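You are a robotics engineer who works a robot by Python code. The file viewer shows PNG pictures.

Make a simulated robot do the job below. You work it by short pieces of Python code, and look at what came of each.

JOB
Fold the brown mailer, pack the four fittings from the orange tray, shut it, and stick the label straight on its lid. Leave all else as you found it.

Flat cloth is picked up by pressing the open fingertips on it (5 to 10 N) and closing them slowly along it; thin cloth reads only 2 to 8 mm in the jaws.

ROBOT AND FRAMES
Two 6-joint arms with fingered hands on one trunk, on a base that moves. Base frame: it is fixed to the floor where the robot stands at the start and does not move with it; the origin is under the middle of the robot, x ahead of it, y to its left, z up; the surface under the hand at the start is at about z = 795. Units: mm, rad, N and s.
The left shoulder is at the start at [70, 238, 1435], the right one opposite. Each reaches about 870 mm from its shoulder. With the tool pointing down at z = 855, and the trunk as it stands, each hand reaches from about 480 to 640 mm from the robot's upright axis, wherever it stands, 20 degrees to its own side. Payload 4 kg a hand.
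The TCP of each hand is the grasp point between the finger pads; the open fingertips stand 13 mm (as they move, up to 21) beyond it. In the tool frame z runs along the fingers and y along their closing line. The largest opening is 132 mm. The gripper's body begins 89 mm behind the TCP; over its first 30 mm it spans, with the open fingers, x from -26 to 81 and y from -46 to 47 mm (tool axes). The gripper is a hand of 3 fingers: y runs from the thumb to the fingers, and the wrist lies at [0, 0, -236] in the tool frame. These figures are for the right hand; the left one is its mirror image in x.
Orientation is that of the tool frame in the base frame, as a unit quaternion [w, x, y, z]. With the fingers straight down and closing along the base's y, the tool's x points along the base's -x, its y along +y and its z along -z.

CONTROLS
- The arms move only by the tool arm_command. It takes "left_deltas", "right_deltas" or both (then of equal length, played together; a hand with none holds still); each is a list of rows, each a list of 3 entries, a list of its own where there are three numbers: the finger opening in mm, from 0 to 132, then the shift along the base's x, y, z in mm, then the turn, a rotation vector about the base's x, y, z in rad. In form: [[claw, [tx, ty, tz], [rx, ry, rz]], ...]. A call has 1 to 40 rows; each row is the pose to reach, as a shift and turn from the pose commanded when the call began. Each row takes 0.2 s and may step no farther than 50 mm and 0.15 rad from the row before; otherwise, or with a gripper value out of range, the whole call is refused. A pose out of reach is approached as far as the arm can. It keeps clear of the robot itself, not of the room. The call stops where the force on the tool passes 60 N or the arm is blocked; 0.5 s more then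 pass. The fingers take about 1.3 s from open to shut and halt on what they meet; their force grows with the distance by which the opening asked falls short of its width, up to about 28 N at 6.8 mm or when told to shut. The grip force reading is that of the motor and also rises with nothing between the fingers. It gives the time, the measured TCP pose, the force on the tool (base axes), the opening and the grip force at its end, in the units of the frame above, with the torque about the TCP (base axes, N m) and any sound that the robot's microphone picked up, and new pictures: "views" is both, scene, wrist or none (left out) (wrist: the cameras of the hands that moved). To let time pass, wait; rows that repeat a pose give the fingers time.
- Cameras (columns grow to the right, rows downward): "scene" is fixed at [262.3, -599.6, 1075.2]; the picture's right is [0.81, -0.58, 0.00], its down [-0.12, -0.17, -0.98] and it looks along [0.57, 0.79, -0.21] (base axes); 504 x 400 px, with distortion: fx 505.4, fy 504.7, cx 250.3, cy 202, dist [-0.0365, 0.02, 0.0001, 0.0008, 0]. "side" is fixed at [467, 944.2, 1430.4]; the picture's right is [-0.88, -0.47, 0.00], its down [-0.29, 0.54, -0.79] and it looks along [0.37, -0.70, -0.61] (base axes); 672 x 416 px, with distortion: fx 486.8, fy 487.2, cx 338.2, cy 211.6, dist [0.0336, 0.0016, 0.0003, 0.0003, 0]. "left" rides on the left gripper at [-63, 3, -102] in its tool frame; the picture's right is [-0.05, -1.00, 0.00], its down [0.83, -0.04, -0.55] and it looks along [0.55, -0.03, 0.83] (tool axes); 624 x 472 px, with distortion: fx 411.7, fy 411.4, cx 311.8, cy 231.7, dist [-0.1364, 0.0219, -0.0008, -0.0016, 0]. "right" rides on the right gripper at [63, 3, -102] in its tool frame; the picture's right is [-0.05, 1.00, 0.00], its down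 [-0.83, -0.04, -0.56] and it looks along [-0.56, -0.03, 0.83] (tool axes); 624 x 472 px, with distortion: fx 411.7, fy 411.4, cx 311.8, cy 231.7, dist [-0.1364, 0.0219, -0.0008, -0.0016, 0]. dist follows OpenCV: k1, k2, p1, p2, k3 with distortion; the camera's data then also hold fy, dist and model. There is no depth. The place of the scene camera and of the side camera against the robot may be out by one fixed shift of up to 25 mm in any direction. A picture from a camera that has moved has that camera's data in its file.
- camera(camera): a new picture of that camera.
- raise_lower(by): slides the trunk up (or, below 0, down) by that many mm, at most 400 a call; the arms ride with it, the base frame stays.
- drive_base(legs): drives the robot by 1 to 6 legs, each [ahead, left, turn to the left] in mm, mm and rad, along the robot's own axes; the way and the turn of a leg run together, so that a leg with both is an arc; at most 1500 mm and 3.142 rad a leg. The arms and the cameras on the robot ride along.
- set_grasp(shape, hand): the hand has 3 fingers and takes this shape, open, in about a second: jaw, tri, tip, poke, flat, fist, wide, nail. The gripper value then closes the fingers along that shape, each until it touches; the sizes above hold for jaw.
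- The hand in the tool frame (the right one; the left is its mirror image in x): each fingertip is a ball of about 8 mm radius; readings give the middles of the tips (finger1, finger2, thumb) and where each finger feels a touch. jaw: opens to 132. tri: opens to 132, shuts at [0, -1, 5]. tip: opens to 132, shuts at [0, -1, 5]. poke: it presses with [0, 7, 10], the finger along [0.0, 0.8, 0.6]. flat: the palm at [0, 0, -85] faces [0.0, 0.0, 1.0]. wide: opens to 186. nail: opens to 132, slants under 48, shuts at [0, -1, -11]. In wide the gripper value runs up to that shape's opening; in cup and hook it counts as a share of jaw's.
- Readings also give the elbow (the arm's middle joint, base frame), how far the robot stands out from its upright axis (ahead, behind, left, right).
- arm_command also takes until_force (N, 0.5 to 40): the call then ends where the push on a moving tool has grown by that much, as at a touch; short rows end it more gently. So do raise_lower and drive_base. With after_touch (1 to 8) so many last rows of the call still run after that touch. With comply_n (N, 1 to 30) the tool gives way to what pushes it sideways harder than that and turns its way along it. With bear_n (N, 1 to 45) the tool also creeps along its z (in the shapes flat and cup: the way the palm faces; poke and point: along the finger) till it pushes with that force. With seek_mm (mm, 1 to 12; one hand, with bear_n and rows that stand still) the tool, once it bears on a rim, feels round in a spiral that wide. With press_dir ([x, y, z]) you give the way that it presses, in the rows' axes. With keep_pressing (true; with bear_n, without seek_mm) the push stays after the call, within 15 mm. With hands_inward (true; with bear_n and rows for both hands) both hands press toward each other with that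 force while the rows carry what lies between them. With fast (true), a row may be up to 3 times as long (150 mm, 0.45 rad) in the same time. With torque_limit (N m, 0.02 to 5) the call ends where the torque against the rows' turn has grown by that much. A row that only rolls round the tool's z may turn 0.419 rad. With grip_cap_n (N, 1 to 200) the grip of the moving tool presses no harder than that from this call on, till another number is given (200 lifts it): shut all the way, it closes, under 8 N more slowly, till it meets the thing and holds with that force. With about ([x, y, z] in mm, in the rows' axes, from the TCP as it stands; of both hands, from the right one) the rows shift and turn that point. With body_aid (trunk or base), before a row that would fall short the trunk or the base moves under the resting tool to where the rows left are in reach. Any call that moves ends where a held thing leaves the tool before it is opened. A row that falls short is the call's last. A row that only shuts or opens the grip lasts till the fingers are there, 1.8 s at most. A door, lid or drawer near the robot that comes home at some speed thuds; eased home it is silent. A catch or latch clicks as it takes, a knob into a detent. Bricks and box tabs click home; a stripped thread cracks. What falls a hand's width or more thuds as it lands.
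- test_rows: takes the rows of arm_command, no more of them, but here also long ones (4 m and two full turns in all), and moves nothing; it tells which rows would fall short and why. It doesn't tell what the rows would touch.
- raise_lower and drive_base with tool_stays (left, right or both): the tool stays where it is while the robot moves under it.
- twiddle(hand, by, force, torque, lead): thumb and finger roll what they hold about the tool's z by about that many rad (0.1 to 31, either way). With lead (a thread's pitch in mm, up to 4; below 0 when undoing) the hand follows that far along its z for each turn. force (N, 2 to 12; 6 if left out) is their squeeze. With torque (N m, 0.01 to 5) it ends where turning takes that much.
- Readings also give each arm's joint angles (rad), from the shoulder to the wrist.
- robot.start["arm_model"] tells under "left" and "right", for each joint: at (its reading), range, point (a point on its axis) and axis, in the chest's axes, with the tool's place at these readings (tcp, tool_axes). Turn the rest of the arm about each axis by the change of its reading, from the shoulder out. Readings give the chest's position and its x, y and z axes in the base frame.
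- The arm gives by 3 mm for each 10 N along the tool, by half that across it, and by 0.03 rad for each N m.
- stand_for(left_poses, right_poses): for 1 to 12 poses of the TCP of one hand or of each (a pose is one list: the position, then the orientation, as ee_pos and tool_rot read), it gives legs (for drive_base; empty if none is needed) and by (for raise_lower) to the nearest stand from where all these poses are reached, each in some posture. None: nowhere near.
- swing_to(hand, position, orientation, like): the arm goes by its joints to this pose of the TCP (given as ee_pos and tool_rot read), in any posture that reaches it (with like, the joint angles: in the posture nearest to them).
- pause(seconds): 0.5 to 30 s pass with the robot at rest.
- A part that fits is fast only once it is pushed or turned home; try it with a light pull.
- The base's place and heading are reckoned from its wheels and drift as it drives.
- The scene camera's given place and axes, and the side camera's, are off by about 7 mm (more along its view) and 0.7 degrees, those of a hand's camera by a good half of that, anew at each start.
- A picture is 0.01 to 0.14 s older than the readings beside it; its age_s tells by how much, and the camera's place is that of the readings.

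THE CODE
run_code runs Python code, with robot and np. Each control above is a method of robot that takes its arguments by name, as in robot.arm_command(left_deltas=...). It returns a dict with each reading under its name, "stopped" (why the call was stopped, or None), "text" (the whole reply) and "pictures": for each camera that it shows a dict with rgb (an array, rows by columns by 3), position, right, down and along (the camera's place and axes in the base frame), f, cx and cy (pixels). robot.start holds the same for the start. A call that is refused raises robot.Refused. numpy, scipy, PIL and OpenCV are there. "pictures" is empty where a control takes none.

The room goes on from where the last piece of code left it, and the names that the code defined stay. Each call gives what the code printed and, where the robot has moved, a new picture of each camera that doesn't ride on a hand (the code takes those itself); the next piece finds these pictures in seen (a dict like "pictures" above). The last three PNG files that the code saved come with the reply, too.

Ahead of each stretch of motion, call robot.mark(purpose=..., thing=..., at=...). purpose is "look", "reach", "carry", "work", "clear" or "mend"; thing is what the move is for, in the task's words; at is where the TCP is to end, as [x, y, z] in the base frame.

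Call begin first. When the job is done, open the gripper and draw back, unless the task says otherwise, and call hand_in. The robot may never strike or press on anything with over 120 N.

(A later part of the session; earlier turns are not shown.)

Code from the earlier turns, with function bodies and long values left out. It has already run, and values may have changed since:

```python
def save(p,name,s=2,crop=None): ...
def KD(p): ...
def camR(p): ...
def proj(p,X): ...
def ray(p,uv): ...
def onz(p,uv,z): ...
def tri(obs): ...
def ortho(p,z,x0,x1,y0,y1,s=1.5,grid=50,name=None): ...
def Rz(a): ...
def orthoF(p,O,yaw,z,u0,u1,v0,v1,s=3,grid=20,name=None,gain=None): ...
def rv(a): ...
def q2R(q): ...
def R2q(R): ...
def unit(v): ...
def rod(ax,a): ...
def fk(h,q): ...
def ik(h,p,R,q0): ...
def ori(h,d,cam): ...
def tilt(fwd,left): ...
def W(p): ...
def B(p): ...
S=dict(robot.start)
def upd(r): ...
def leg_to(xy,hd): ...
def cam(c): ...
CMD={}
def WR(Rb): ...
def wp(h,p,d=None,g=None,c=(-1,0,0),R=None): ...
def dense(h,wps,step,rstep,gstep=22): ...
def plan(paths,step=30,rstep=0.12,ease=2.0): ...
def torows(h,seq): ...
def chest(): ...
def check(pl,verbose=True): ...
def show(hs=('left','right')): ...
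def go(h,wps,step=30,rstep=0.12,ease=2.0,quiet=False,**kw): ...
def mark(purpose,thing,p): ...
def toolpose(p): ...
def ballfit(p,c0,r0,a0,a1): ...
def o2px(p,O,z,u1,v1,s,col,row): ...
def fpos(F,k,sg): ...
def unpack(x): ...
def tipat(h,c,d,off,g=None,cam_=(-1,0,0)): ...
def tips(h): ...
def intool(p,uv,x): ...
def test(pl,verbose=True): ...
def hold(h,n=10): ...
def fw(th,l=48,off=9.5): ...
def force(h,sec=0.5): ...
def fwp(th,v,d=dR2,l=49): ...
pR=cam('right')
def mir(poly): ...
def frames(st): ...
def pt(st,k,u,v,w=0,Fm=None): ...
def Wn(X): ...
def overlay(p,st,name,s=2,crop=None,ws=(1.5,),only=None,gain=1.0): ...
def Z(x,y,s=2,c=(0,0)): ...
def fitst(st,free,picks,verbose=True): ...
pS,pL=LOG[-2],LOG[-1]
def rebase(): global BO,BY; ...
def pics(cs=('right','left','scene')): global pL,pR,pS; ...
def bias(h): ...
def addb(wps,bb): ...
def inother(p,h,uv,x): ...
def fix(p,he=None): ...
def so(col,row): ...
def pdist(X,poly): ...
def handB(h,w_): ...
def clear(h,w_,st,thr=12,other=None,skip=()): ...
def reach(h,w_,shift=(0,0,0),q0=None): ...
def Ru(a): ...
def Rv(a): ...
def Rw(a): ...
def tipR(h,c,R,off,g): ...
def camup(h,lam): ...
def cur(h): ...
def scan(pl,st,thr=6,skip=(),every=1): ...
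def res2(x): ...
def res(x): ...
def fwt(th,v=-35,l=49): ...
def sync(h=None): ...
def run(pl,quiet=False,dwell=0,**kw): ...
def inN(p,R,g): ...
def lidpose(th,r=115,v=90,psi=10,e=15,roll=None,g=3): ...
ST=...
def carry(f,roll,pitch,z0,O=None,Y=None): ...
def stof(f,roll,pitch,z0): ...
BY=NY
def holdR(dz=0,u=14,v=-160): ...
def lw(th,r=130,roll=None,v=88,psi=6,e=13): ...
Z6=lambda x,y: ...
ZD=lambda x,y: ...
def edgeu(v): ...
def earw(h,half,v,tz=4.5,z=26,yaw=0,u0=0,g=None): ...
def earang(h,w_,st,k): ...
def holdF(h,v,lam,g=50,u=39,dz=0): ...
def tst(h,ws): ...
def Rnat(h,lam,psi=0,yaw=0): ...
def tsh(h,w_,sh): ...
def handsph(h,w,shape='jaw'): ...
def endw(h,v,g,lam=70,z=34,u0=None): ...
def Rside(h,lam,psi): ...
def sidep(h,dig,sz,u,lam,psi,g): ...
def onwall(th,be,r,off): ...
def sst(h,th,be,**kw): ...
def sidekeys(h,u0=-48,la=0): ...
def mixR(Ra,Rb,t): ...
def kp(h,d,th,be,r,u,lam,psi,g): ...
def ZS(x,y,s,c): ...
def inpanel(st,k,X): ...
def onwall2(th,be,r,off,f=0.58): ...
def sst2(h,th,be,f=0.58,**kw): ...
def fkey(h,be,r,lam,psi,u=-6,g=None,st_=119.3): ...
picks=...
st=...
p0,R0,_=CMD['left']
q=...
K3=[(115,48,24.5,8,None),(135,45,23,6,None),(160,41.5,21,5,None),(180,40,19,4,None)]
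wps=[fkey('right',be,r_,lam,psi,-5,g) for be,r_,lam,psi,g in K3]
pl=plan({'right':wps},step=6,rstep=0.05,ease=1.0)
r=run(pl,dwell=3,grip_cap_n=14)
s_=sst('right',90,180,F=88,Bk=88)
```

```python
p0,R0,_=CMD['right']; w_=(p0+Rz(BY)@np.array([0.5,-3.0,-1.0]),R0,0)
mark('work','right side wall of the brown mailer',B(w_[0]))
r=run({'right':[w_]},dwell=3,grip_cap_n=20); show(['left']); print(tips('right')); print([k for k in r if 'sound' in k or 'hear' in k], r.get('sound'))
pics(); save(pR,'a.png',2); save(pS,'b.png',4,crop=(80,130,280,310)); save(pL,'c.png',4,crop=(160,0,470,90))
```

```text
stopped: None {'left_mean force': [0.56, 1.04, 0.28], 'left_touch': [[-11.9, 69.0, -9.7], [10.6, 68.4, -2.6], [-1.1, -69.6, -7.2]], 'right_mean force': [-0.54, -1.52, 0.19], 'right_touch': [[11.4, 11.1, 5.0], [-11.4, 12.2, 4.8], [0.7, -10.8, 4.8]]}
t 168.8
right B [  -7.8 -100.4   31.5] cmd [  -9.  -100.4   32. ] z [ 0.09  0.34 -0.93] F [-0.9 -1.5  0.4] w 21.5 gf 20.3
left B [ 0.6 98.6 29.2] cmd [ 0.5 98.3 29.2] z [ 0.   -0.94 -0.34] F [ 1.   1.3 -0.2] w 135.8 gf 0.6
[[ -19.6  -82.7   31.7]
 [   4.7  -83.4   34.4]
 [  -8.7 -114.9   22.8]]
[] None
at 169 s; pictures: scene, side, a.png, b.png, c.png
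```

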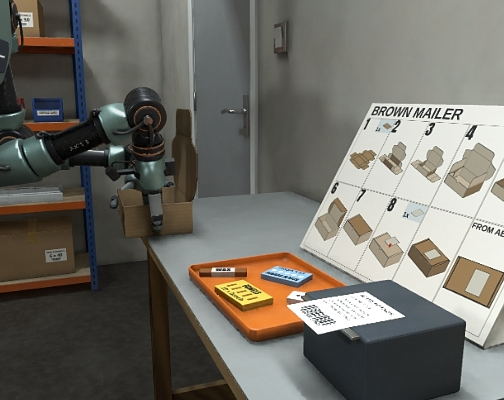

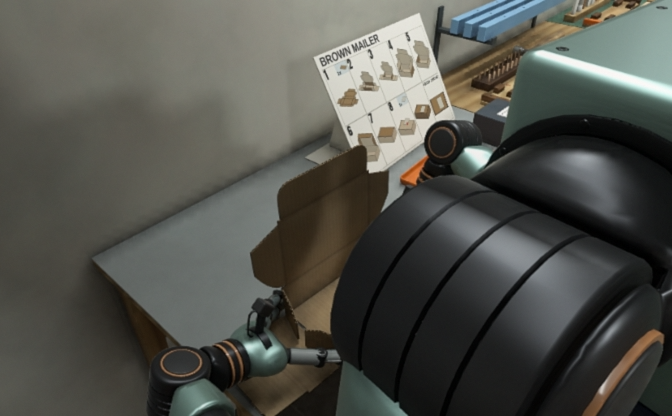

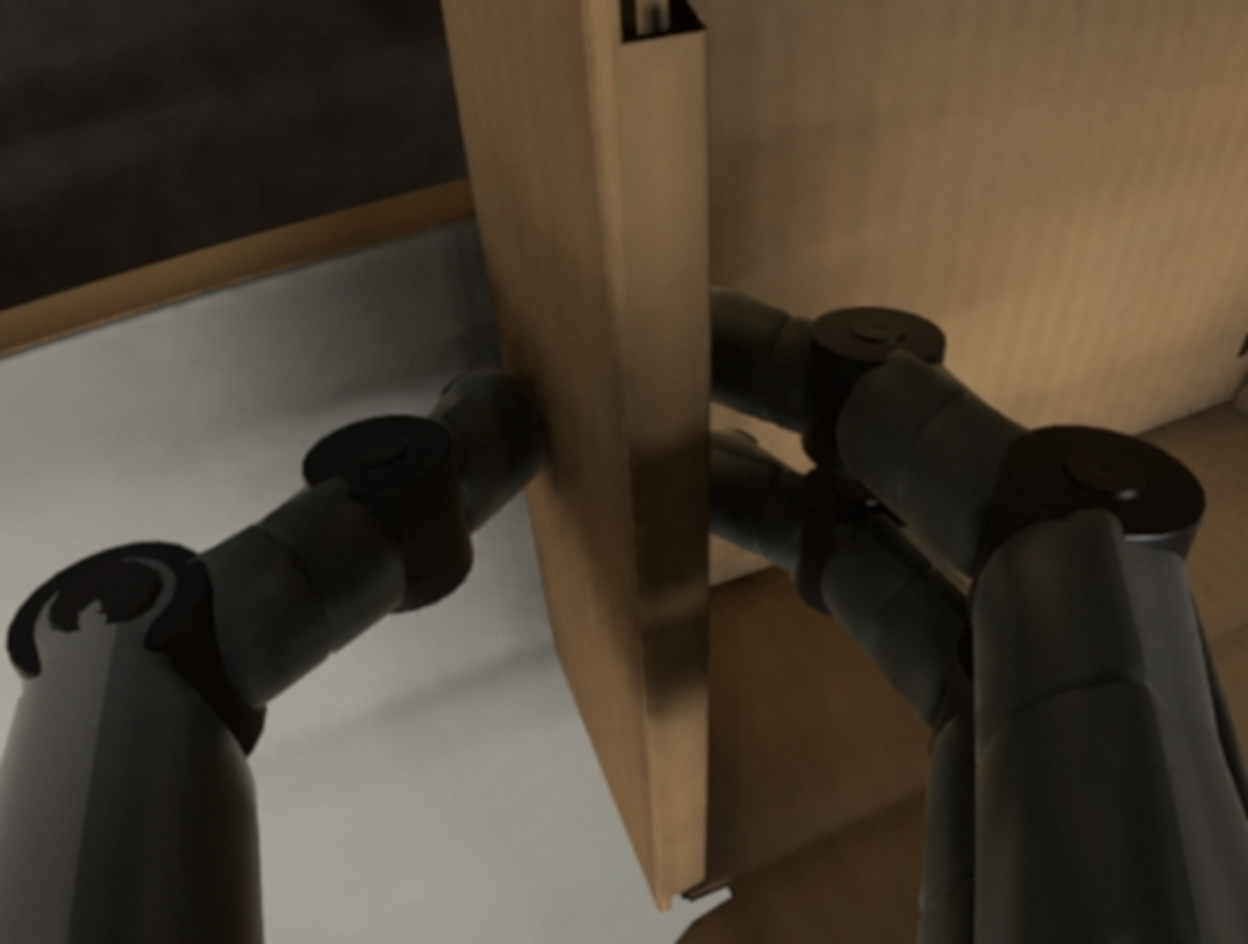

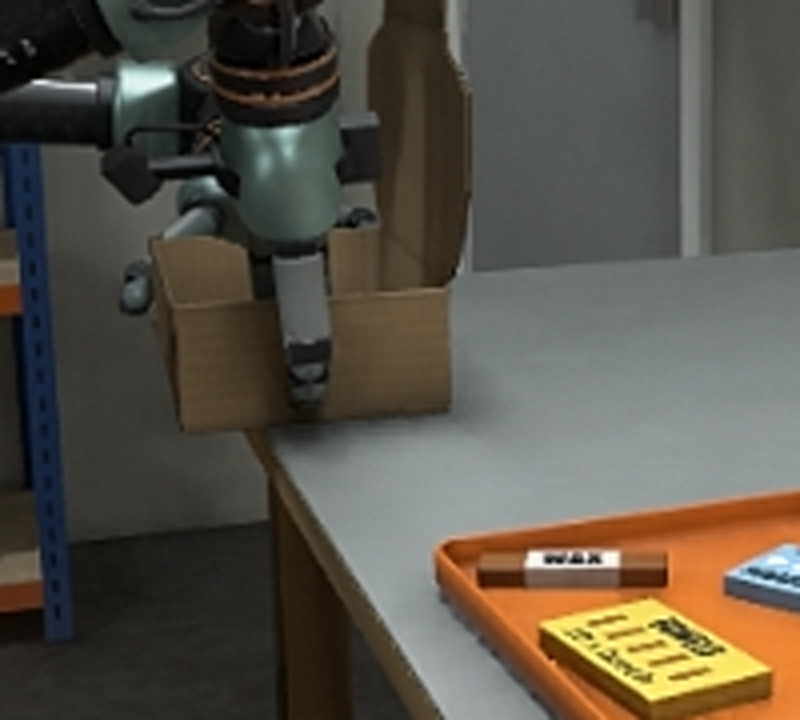

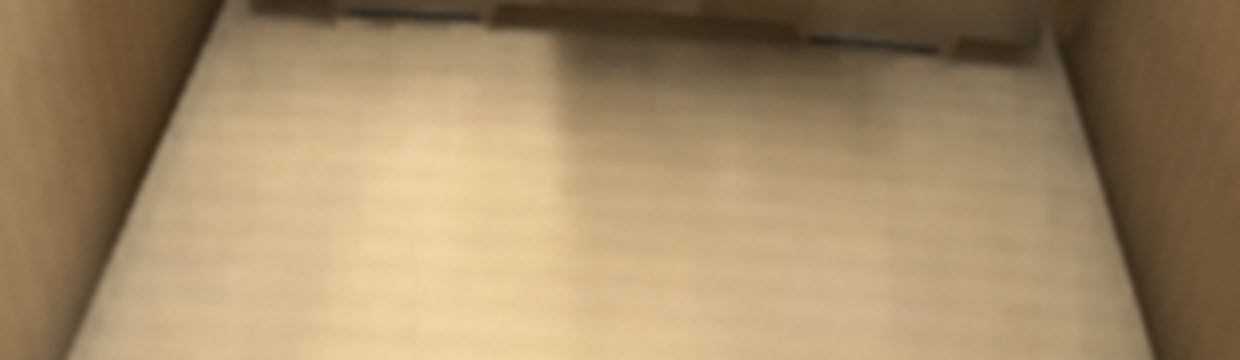

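```python
def rollabout(h,pB,ang,shift=(0,0,0),g=None):
    p0,R0,g0=CMD[h]; c=W(pB); Rr=Rz(BY)@Rw(ST['dyaw'])@Ru(ang)@Rw(ST['dyaw']).T@Rz(BY).T
    return (c+Rr@(p0-c)+Rz(BY)@np.array(shift,float),Rr@R0,g0 if g is None else g)
c=tips('right'); c=(c[:2].mean(0)+c[2])/2
wps=[rollabout('right',c,9,(0,-2.0,0.5))]
print(clear('right',(wps[0][0],wps[0][1],9),sst('right',90,180,dv=4.0),8))
pl=plan({'right':wps},step=6,rstep=0.04,ease=0.5); check(pl)
mark('work','right side wall of the brown mailer',B(wps[-1][0]))
r=run(pl,dwell=2,grip_cap_n=24); show(['left']); print(tips('right'))
pics(); save(pR,'a.png',2); save(pS,'b.png',4,crop=(80,130,280,310)); save(pL,'c.png',4,crop=(160,0,470,90))
```

```text
{'eBR': (2, 'f2_0tip'), 'eFR': (0, 'th_0tip'), 'oR': (-4, 'th_0tip'), 'tR': (2, 'f2_1'), 'iR': (-1, 'f2_0tip')}
right rows 5 min margin 0.13 at 0, err 0.0, max dq 0.06 q [ 0.05 -0.    0.    1.86  0.53 -1.83 -1.46]
stopped: None {'left_mean force': [0.12, 0.58, 0.96], 'left_touch': [[-12.5, 68.2, -10.5], [11.3, 68.6, -2.6], [-1.3, -69.7, -7.8]], 'right_mean force': [-0.04, -0.66, -0.07], 'right_touch': [[11.6, 12.7, 3.7], [-11.5, 12.8, 3.7], [0.6, -9.9, 4.1]]}
t 170.5
right B [  -8.6 -103.3   31.6] cmd [  -7.7 -102.6   31.6] z [ 0.1   0.48 -0.87] F [-0.9 -2.2  0. ] w 21.2 gf 23.9
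left B [ 0.6 98.4 29.4] cmd [ 0.6 98.4 29.4] z [ 0.   -0.94 -0.34] F [0.8 0.9 0.9] w 135.3 gf 0.6
[[ -19.4  -84.5   34.9]
 [   4.8  -85.9   36.9]
 [  -8.7 -115.8   23. ]]
at 171 s; pictures: scene, side, a.png, b.png, c.png
```

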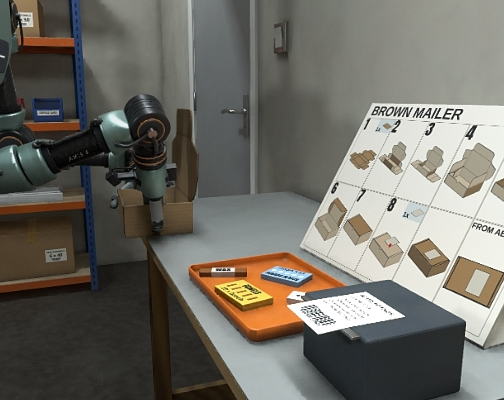

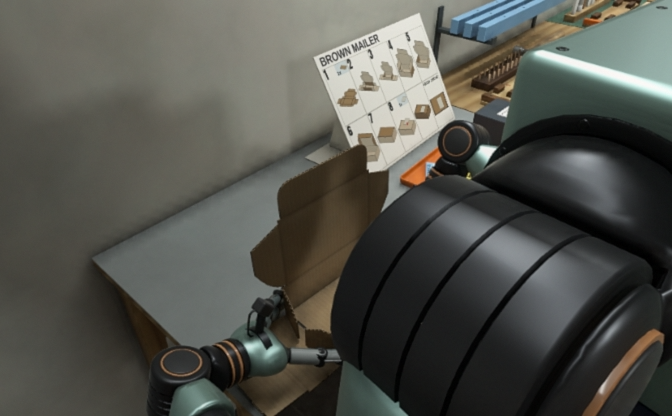

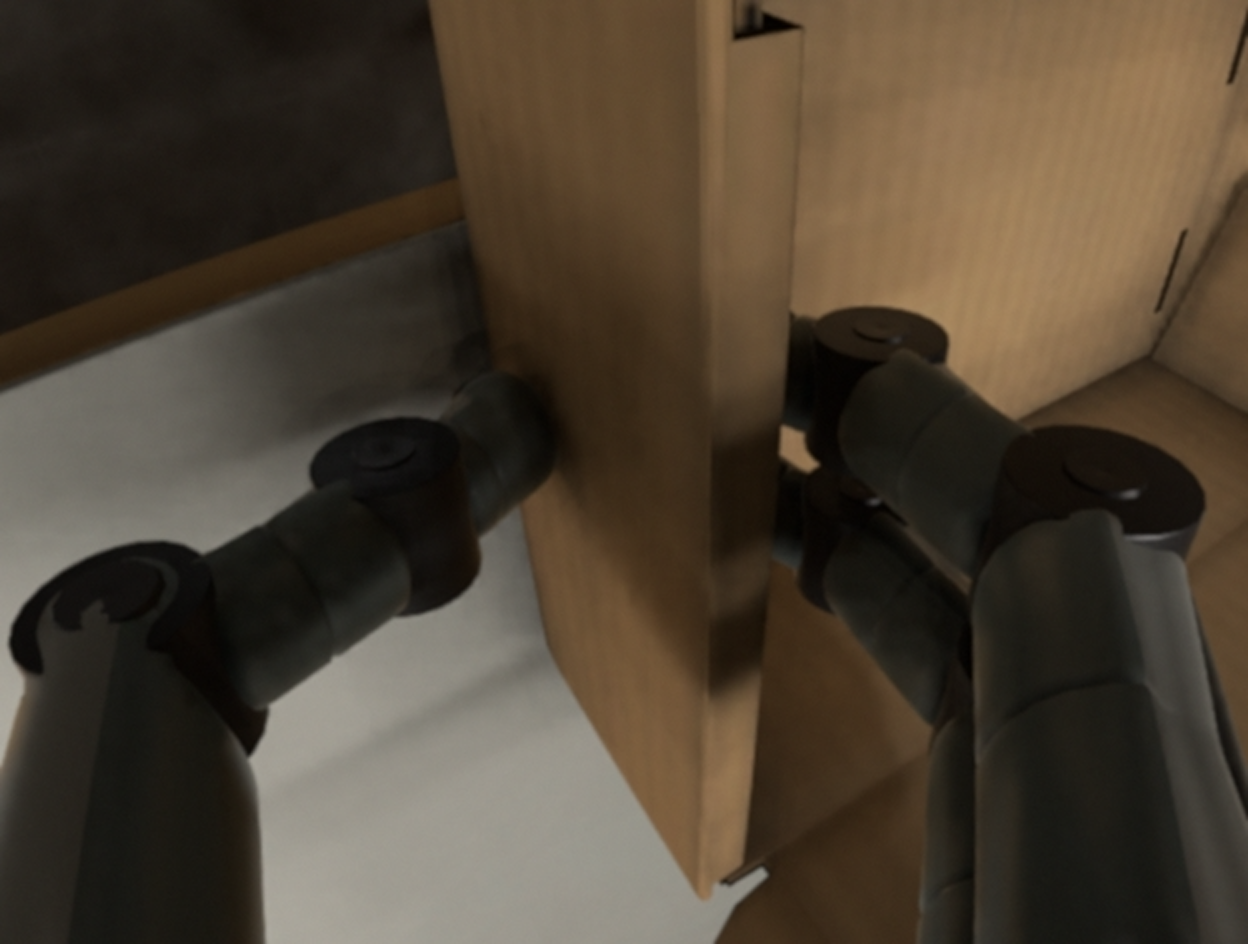

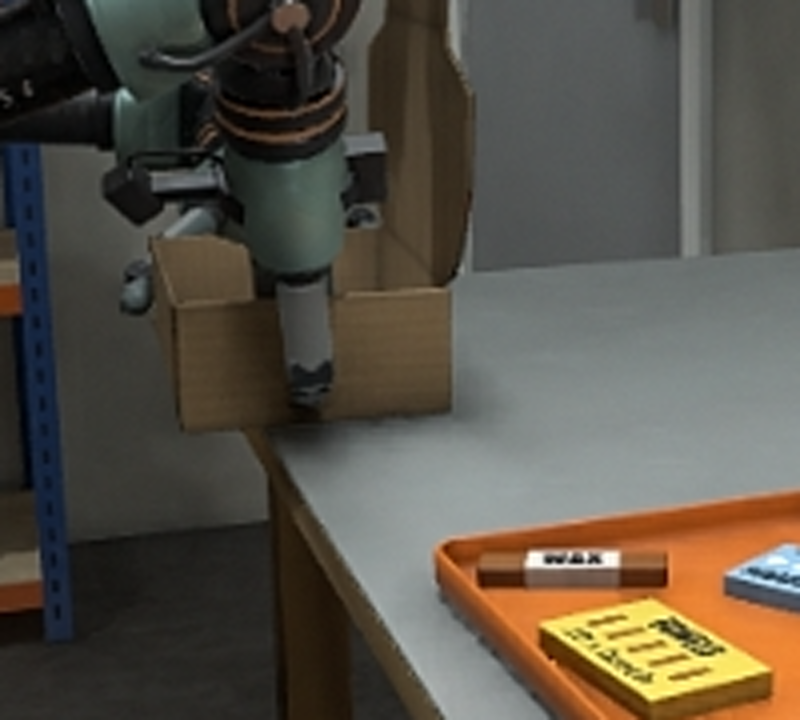

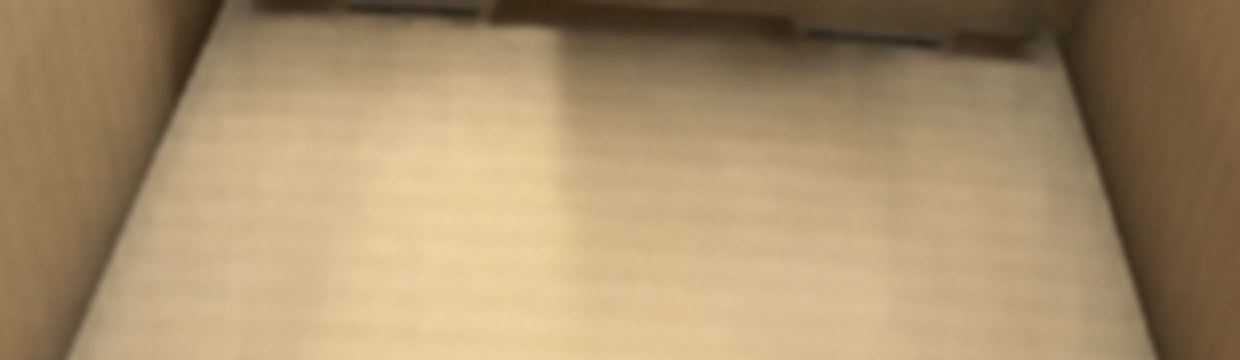

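```python
save(pL,'a.png',2); save(pL,'b.png',8,crop=(205,0,335,40),); a=np.clip(np.asarray(pR['rgb']).astype(float)*2.2,0,255); save(a,'c.png',6,crop=(320,0,440,60))
```

```text
at 171 s; pictures: a.png, b.png, c.png
```

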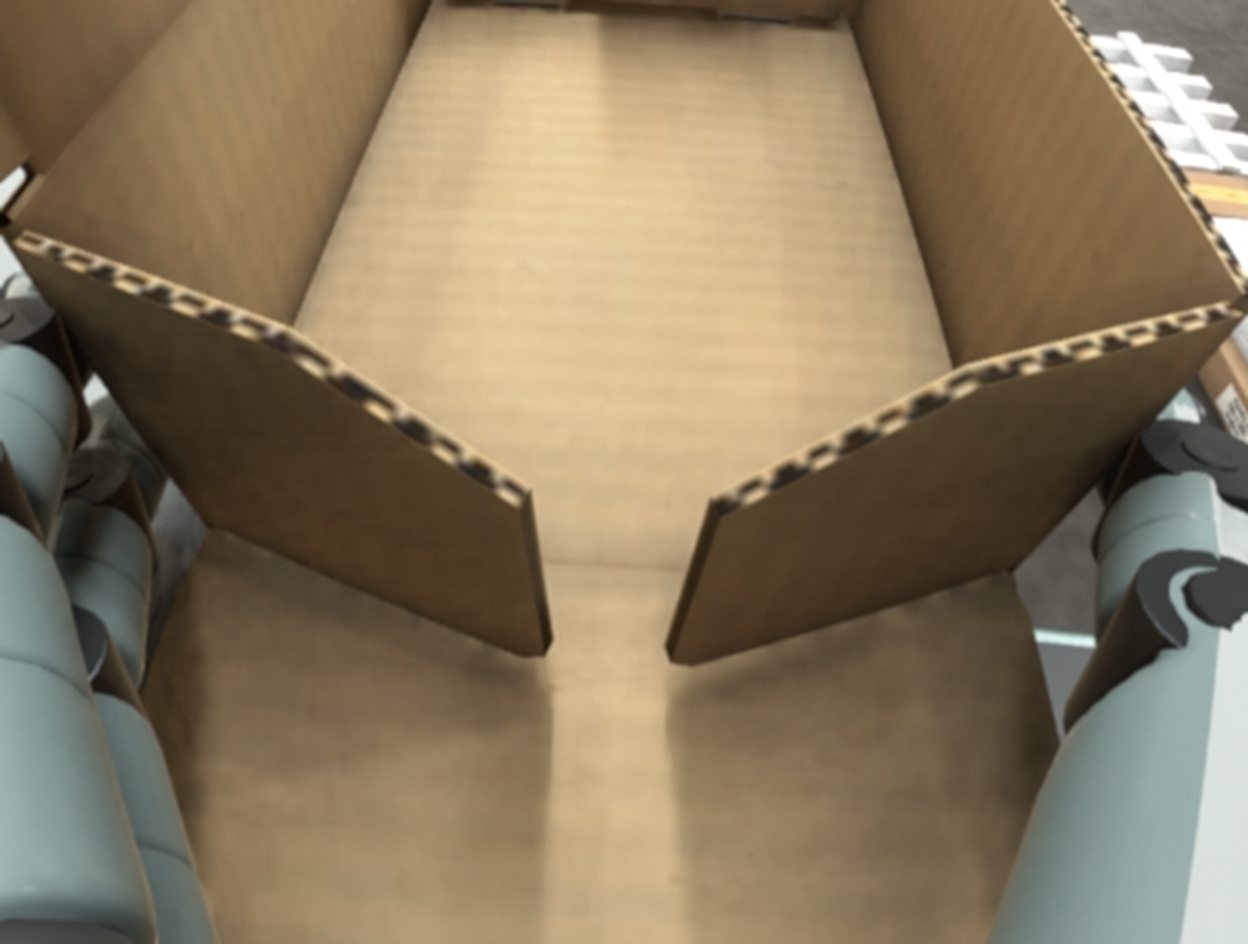

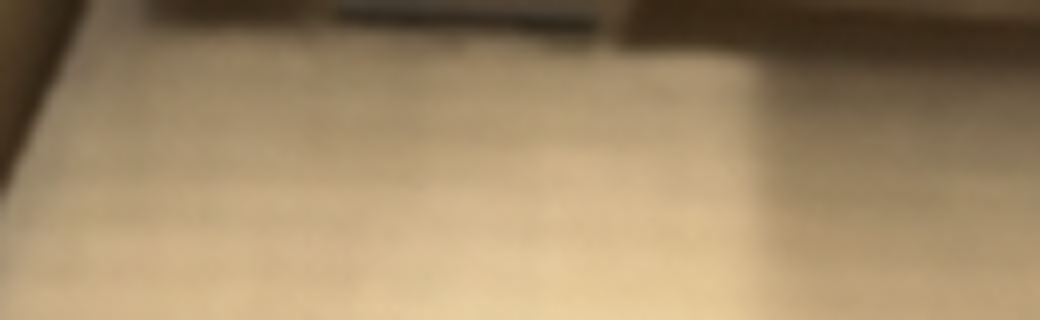

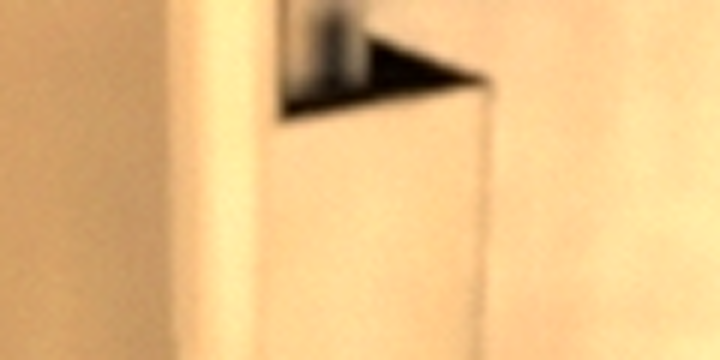

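```python
base=[(pL,'eBL',(111.4,167.3,1.5),Z(531,490)),(pL,'eBL',(73,167.3,-1.5),Z(546,656)),(pL,'eFL',(-111.4,167.3,1.5),Z(711,499)),(pL,'eFL',(-73,167.3,-1.5),Z(673,663)),(pL,'eBL',(69,105.5,-1.5),Z(210,526)),(pL,'eFL',(-69,105.5,-1.5),Z(1012,571)),(pL,'floor',((-60,109,1.5),(60,109,1.5)),Z(600,566)),(pL,'lid',(128.8,97.5,0),Z(27,165)),
(pL,'Bk',((66.5,-100,1.5),(66.5,100,1.5)),Z(430,8)),(pL,'F',((-66.5,-100,1.5),(-66.5,100,1.5)),Z(852,24)),
(pR,'floor',(21.3,104.3,1.5),Z(1188,230)),(pR,'floor',(49,104.3,1.5),Z(1161,311)),(pR,'floor',(-21.3,104.3,1.5),Z(1233,82)),(pR,'oR',((-60,-109,-1.5),(60,-109,-1.5)),Z(432,10)),(pR,'oR',((-60,-109,-1.5),(60,-109,-1.5)),Z(480,300)),(pR,'oR',(67.7,-109,-1.5),Z(547,645)),(pR,'lid',(128.8,-97.5,1.5),Z(767,868)),
(pR,'oR',(67.7,-172.2,-1.5),Z(703,897)),(pR,'tR',(-63.8,-172.2,-1.5),Z(733,39)),(pR,'iR',(-63.6,-178.8,-1.5),Z(803,27)),(pR,'iR',((-60,-178.8,-1.5),(60,-178.8,-1.5)),Z(748,820)),
(pL,'iR',(25,-241.5,-1.5),(281,5.5)),(pL,'iR',(-25,-241.5,-1.5),Z(719,20)),(pL,'iR',(-45,-241.5,-1.5),Z(797,25)),(pL,'iR',((-20,-239,-1.5),(20,-239,-1.5)),Z(650,5))]
st=fitst(dict(sst('right',90,170),roll=0,dz=0,pitch=0,F=88,Bk=89,eBL=70,eFL=70,dv=3),['oR','tR','iR','du','dv','dyaw','roll','dz','Bk','F','eBL','eFL'],base)
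R_,t_=frames(st)['floor']
for nm,k,p_ in [('tab','iR',(35,-241.5,0)),('H2','iR',(0,-178.8,0)),('H1','oR',(0,-172.2,0))]: print(nm,((pt(st,k,*p_)-t_)@R_+[0,0,1.5]).round(1))
print(inpanel(st,'iR',tips('right')),inpanel(st,'oR',tips('right')))
overlay(pL,st,'a.png',5,crop=(200,0,440,40),ws=(-1.5,),only=['iR']); overlay(pL,st,'b.png',5,crop=(200,0,440,40),ws=(1.5,),only=['floor'])
```

```text
{'oR': 89.1, 'tR': 101.5, 'iR': 61.0, 'du': 0.8, 'dv': -0.8, 'dyaw': -1.4, 'roll': -0.4, 'dz': 0.6, 'Bk': 86.8, 'F': 89.4, 'eBL': 69.3, 'eFL': 70.9} res [-1.7 -2.7  0.7  1.8 -0.4 -0.7  2.6  0.6  2.3 -1.1  6.1  2.6  0.2 11.5
  7.8  5.8  0.4  0.2  1.1  0.1  1.5 -0.   2.8  0.2  0.9 -0.3  2.  -2.4
 -7.1 -2.2 -0.3  1.3  2.1  0.   0.5 -0.8  4.5 -1.8  7.3 -0.1  0.4  0.4
 -0.2]
tab [ 35.  -83.7   4. ]
H2 [   0.  -103.5   63.5]
H1 [   0.  -110.    64.7]
[[ -18.1 -213.1   -8.7]
 [   6.2 -211.    -8.5]
 [  -6.6 -214.9   24.5]] [[ -18.1 -140.7   25.1]
 [   6.2 -142.8   24.3]
 [  -6.6 -129.1   -6.1]]
at 171 s; pictures: a.png, b.png
```

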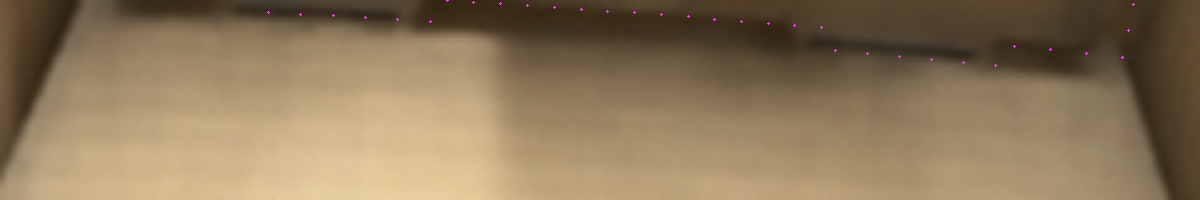

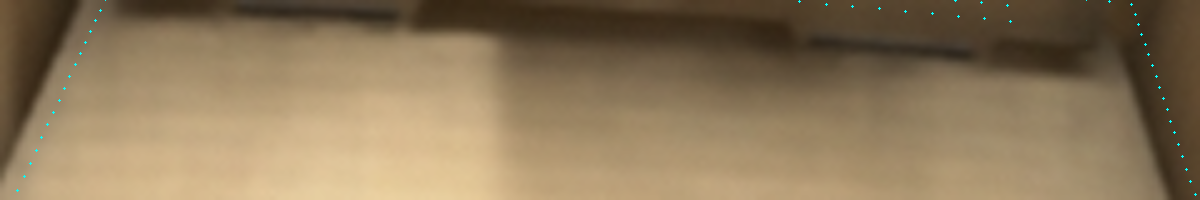

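```python
def lamof(h):
    z=Rw(ST['dyaw']).T@Rz(BY).T@CMD[h][1][:,2]; return np.degrees(np.arctan2(abs(z[1]),-z[2])),np.degrees(np.arcsin(z[0]))
def gap(h):
    c=tips(h); return round(abs(c[:2,1].mean()-c[2,1]),1),round(c[:2,2].mean()-c[2,2],1)
def rock(h,lam,cap,dpsi=0,shift=(0,0,0),dwell=0,rs=0.06):
    sg=1 if h=='right' else -1; c=tips(h); c=(c[:2].mean(0)+c[2])/2
    p,R,g=rollabout(h,c,sg*(lam-lamof(h)[0]),shift,0)
    if dpsi:
        Rr=Rz(BY)@Rv(-dpsi)@Rz(BY).T; p=W(c)+Rr@(p-W(c)); R=Rr@R
    pl=plan({h:[(p,R,0)]},step=6,rstep=rs,ease=0.5); r=run(pl,dwell=dwell,grip_cap_n=cap,quiet=True)
    print('lam',np.round(lamof(h),1),'gap',gap(h),'w',S[h+'_grip_width'],'F',(Rz(BY).T@S[h+'_contact_force']).round(1),'M',(Rz(BY).T@S[h+'_moment']).round(2),tips(h)[2]); return r
ST.update(du=0.5,dv=1.0,dyaw=-1.5)
print(lamof('right'),gap('right'))
mark('work','right side wall of the brown mailer',B(CMD['right'][0]))
r=rock('right',17,10,dpsi=-3)
r=rock('right',32,28,dwell=1,shift=(0,-1.5,0))
pics(); save(pR,'a.png',2); save(pL,'c.png',4,crop=(160,0,470,90))
```

```text
(np.float64(28.655827100993413), np.float64(4.906921283039574)) (np.float64(30.6), np.float64(12.9))
stopped: None {'left_touch': [[-12.4, 69.3, -9.0], [10.7, 67.8, -1.4], [-0.7, -70.0, -6.4]], 'right_touch': [[11.2, 9.8, 5.0], [-11.4, 11.3, 5.1], [0.1, -11.7, 5.4]]}
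lam [17.8  2. ] gap (np.float64(32.3), np.float64(8.6)) w 20.3 F [-0.7  0.2 -0.4] M [ 0.01 -0.04  0.02] [  -9.5 -117.2   24.6]
stopped: None {'left_touch': [[-11.9, 68.9, -8.6], [11.0, 67.3, -0.2], [-1.3, -70.4, -5.8]], 'right_touch': [[11.0, 10.8, 3.0], [-12.2, 12.4, 3.2], [-0.2, -8.9, 5.0]]}
lam [31.3  1.8] gap (np.float64(26.6), np.float64(13.2)) w 19.0 F [-0.6 -0.3  0. ] M [-0.25 -0.01  0.03] [  -8.9 -117.5   23.3]
at 174 s; pictures: scene, side, a.png, c.png
```

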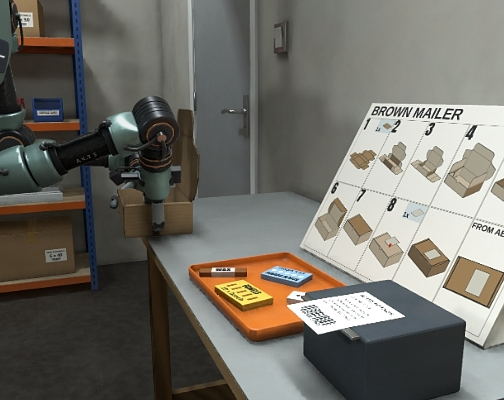

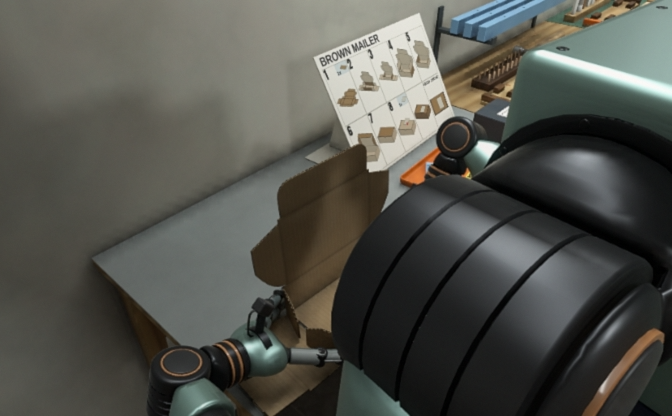

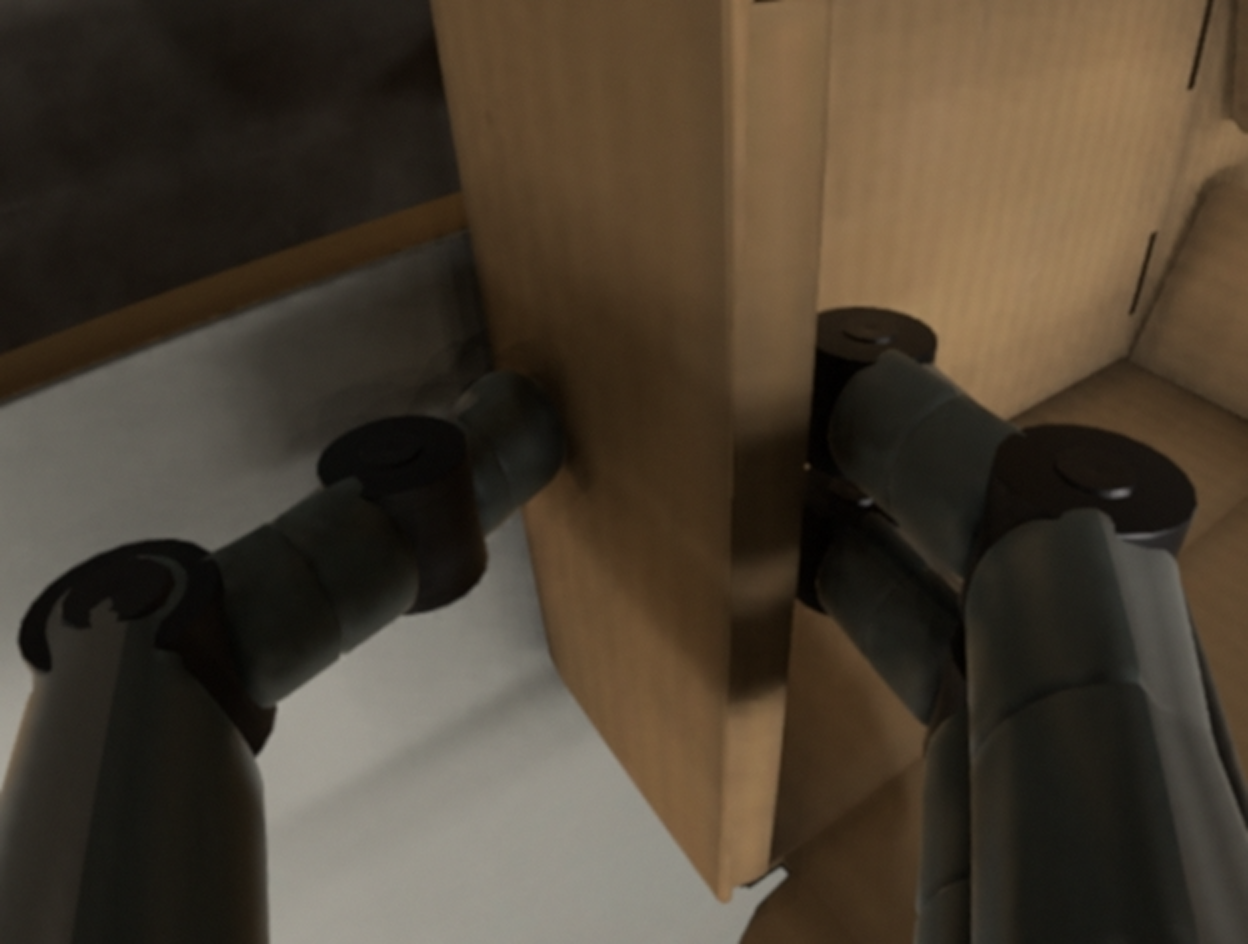

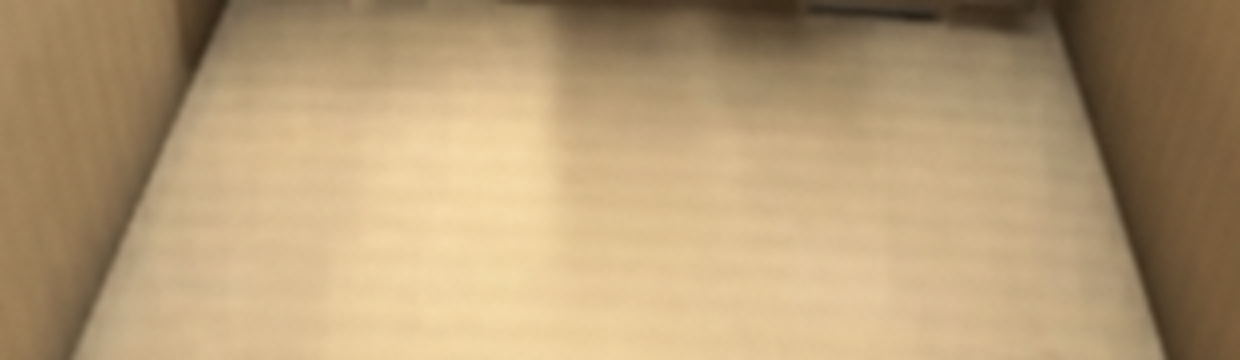

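```python
mark('work','right side wall of the brown mailer',B(CMD['right'][0]))
r=rock('right',17,12)
r=rock('right',31,28,dwell=1,shift=(0,-0.5,0))
print(r['text'][-400:])
pics(); save(pR,'a.png',2); save(pL,'c.png',4,crop=(160,0,470,90))
```

```text
stopped: None {'left_touch': [[-11.9, 68.4, -8.0], [10.7, 68.3, 0.3], [-1.0, -69.7, -6.3]], 'right_touch': [[10.7, 8.5, 4.0], [-12.2, 9.0, 3.7], [1.0, -8.4, 5.2]]}
lam [17.8  2.1] gap (np.float64(29.7), np.float64(8.2)) w 16.9 F [-0.4  0.1  0.7] M [ 0.07 -0.01  0.  ] [  -9.8 -119.2   25.3]
stopped: None {'left_touch': [[-12.1, 69.0, -7.8], [10.7, 67.6, -0.1], [-1.0, -70.7, -6.1]], 'right_touch': [[11.1, 9.1, 2.6], [-11.6, 10.4, 2.4], [-0.1, -8.7, 4.0]]}
lam [30.5  1.9] gap (np.float64(26.0), np.float64(11.1)) w 16.5 F [ 0.5 -1.2 -0.8] M [-0.17  0.    0.04] [  -9.7 -116.9   24.2]
31, 0.0, 1.836, 0.592, -1.868, -1.429]
right_elbow: [340.3, 320.2, 953.9]
right joints allow a turn about the tool's z of: [4.363, -1.571]
trunk travel left (down, up): [-717.0, 223.0]
robot x, y, heading: [319.7, 593.4, -0.393]
stands out: [510.0, 241.0, 351.0, 302.0]
chest position: [321.4, 594.6, 1272.0]
chest axes: [[0.9233, -0.3841, -0.0018], [0.3841, 0.9233, -0.0003], [0.0018, -0.0004, 1.0]]
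at 177 s; pictures: scene, side, a.png, c.png
```

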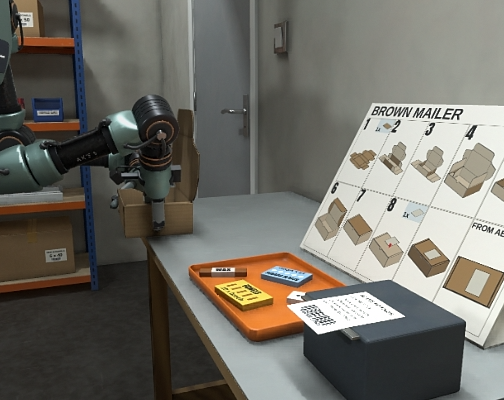

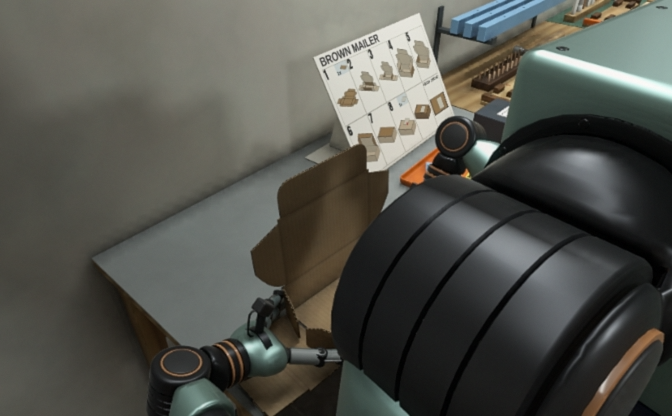

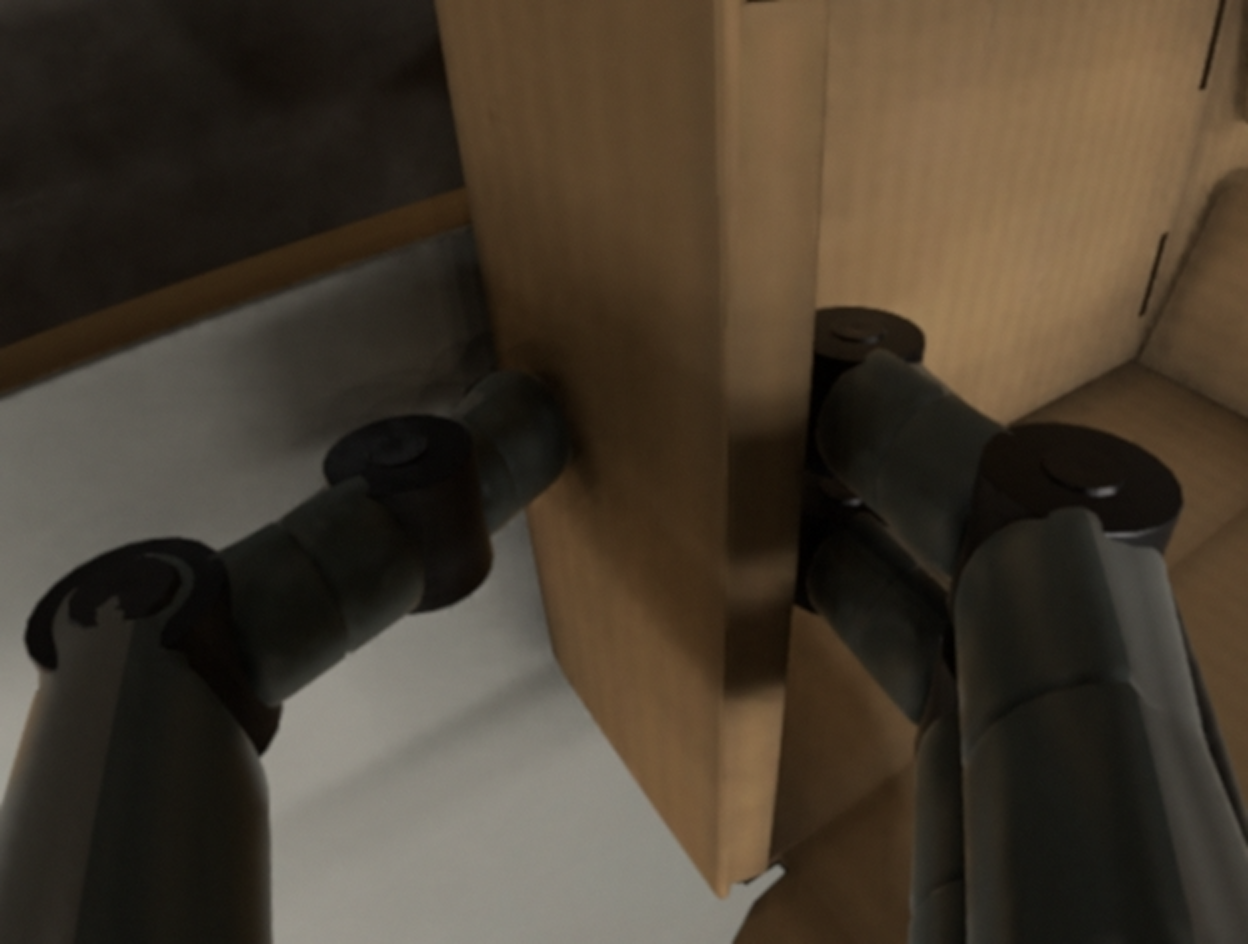

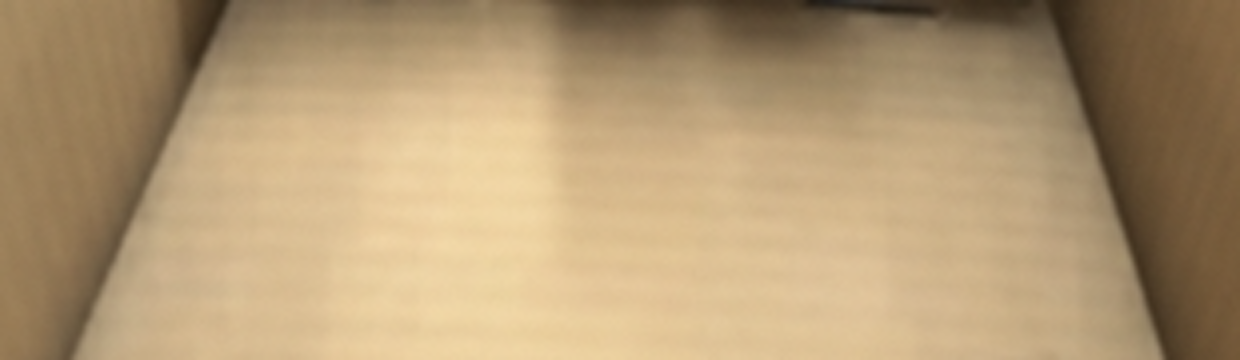

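```python
save(pL,'a.png',2)
a=np.clip(np.asarray(pL['rgb']).astype(float)*1.6,0,255); save(a,'b.png',10,crop=(330,0,440,24))
print([k for k in r if k not in ('pictures','text')])
```

```text
['stopped', 'time_s', 'left_ee_pos', 'left_tool_rot', 'left_contact_force', 'left_moment', 'left_grip_width', 'left_grasp_force', 'left_shape', 'left_fingertips', 'left_touch', 'left_joint angles', 'left_elbow', 'right_ee_pos', 'right_tool_rot', 'right_contact_force', 'right_moment', 'right_grip_width', 'right_grasp_force', 'right_shape', 'right_fingertips', 'right_touch', 'right_joint angles', 'right_elbow', "right joints allow a turn about the tool's z of", 'trunk travel left (down, up)', 'robot x, y, heading', 'stands out', 'chest position', 'chest axes']
at 177 s; pictures: a.png, b.png
```

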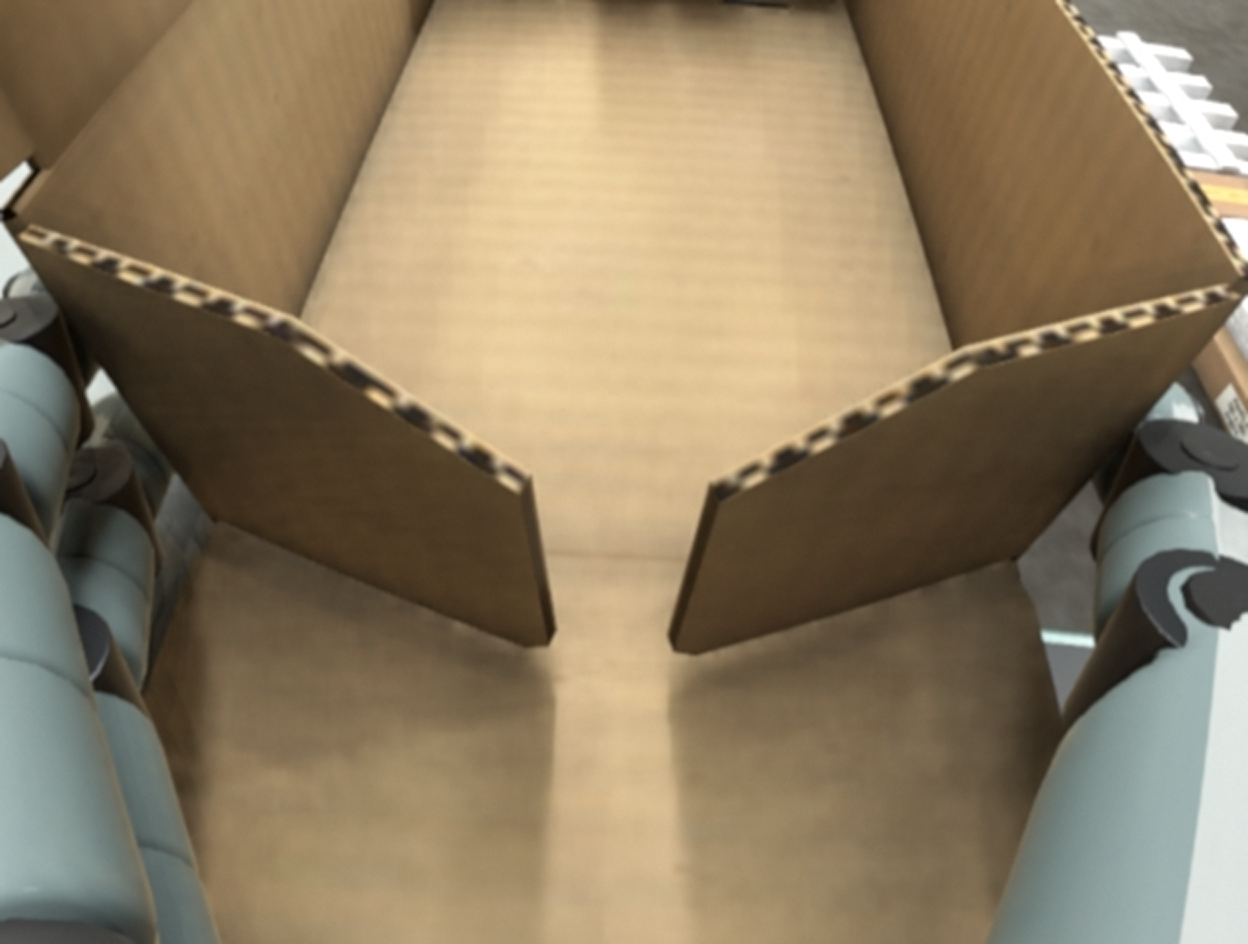

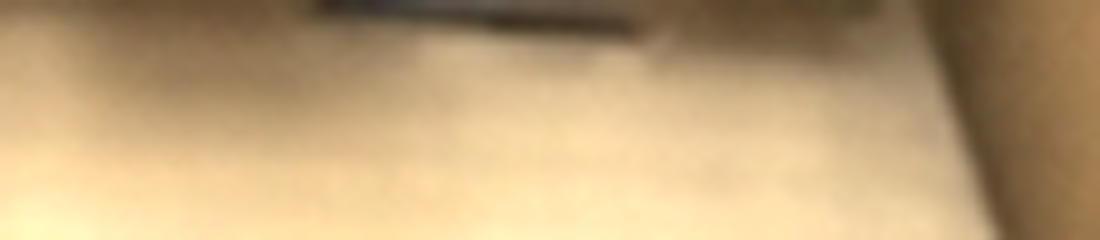

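```python
base=[(pL,'eBL',(111.4,167.3,1.5),Z(530,476)),(pL,'eBL',(73,167.3,-1.5),Z(549,646)),(pL,'eFL',(-111.4,167.3,1.5),Z(710,485)),(pL,'eFL',(-73,167.3,-1.5),Z(676,652)),(pL,'eBL',(69,105.5,-1.5),Z(215,520)),(pL,'eFL',(-69,105.5,-1.5),Z(1018,559)),(pL,'floor',((-60,109,1.5),(60,109,1.5)),Z(600,557)),(pL,'lid',(128.8,97.5,0),Z(31,161)),
(pL,'Bk',((66.5,-100,1.5),(66.5,100,1.5)),Z(432,4)),(pL,'F',((-66.5,-100,1.5),(-66.5,100,1.5)),Z(846,6))]
s2=fitst(dict(sst('right',90,175),roll=0,dz=0,pitch=0,F=88,Bk=89,eBL=70,eFL=70,dv=0),['du','dv','dyaw','Bk','F','eBL','eFL'],base)
q=fix(pL)
for s in (85,90,95,99.3,104.3): print(s,proj(q,Wn(np.array([pt(s2,'floor',-25,-s,1.5),pt(s2,'floor',-45,-s,1.5)]))).round(1).tolist())
picks=[(pR,'floor',(21.3,104.3,1.5),Z(1169,233)),(pR,'floor',(49,104.3,1.5),Z(1144,315)),(pR,'floor',(-21.3,104.3,1.5),Z(1206,88)),(pR,'oR',((-60,-109,-1.5),(60,-109,-1.5)),Z(437,10)),(pR,'oR',((-60,-109,-1.5),(60,-109,-1.5)),Z(484,300)),(pR,'oR',(67.7,-109,-1.5),Z(554,652)),(pR,'lid',(128.8,-97.5,1.5),Z(784,866)),
(pR,'oR',(67.7,-172.2,-1.5),Z(722,897)),(pR,'tR',(-63.8,-172.2,-1.5),Z(744,1)),(pR,'iR',((-60,-178.8,-1.5),(60,-178.8,-1.5)),Z(826,30)),(pR,'iR',((-60,-178.8,-1.5),(60,-178.8,-1.5)),Z(772,840))]
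s3=fitst(dict(s2),['oR','tR','du','dv','dyaw','dz','roll'],picks)
print(inpanel(s3,'floor',tips('right')))
```

```text
{'du': 3.2, 'dv': -2.4, 'dyaw': -0.3, 'Bk': 86.8, 'F': 89.6, 'eBL': 69.2, 'eFL': 70.5} res [-0.4 -4.  -0.4  1.  -0.4 -1.   1.6  1.  -1.3  0.1  0.2  0.3 -0.3  8.8
  6.7  1.4 -5.6]
85 [[359.2, 9.7], [390.6, 12.3]]
90 [[358.8, 6.3], [389.8, 8.9]]
95 [[358.4, 3.0], [389.0, 5.6]]
99.3 [[358.0, 0.3], [388.3, 2.8]]
104.3 [[357.6, -2.9], [387.5, -0.4]]
{'oR': 89.6, 'tR': 83.4, 'du': -0.6, 'dv': -0.8, 'dyaw': -1.0, 'dz': 1.6, 'roll': -0.5} res [-0.1  0.6  1.3  0.5 -1.2  1.6 -1.2  0.9  0.7  4.9 -0.2 -6.   1.1  0.3
 -0.3 -0.6 -0.6  1.9]
[[ -17.8  -90.    31.2]
 [   5.5  -91.    31.8]
 [  -7.  -116.5   20.2]]
at 177 s; pictures: none, as the robot has not moved
```

```python
mark('work','right side wall of the brown mailer',B(CMD['right'][0]))
r=rock('right',17,28,dwell=1,shift=(0,0.5,-3.5))
pics(); save(pR,'a.png',2); a=np.clip(np.asarray(pL['rgb']).astype(float)*1.6,0,255); save(a,'b.png',10,crop=(330,0,440,24))
```

```text
stopped: None {'left_touch': [[-12.5, 68.9, -8.0], [10.6, 67.5, 0.0], [-0.9, -70.5, -6.1]], 'right_touch': [[10.6, 8.1, 3.2], [-12.2, 7.9, 3.7], [-0.1, -7.8, 4.4]]}
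lam [17.4  2.1] gap (np.float64(24.7), np.float64(6.9)) w 15.7 F [ 0.5 -0.7  2.2] M [ 0.03 -0.03  0.05] [  -9.  -116.1   26.1]
at 179 s; pictures: scene, side, a.png, b.png
```

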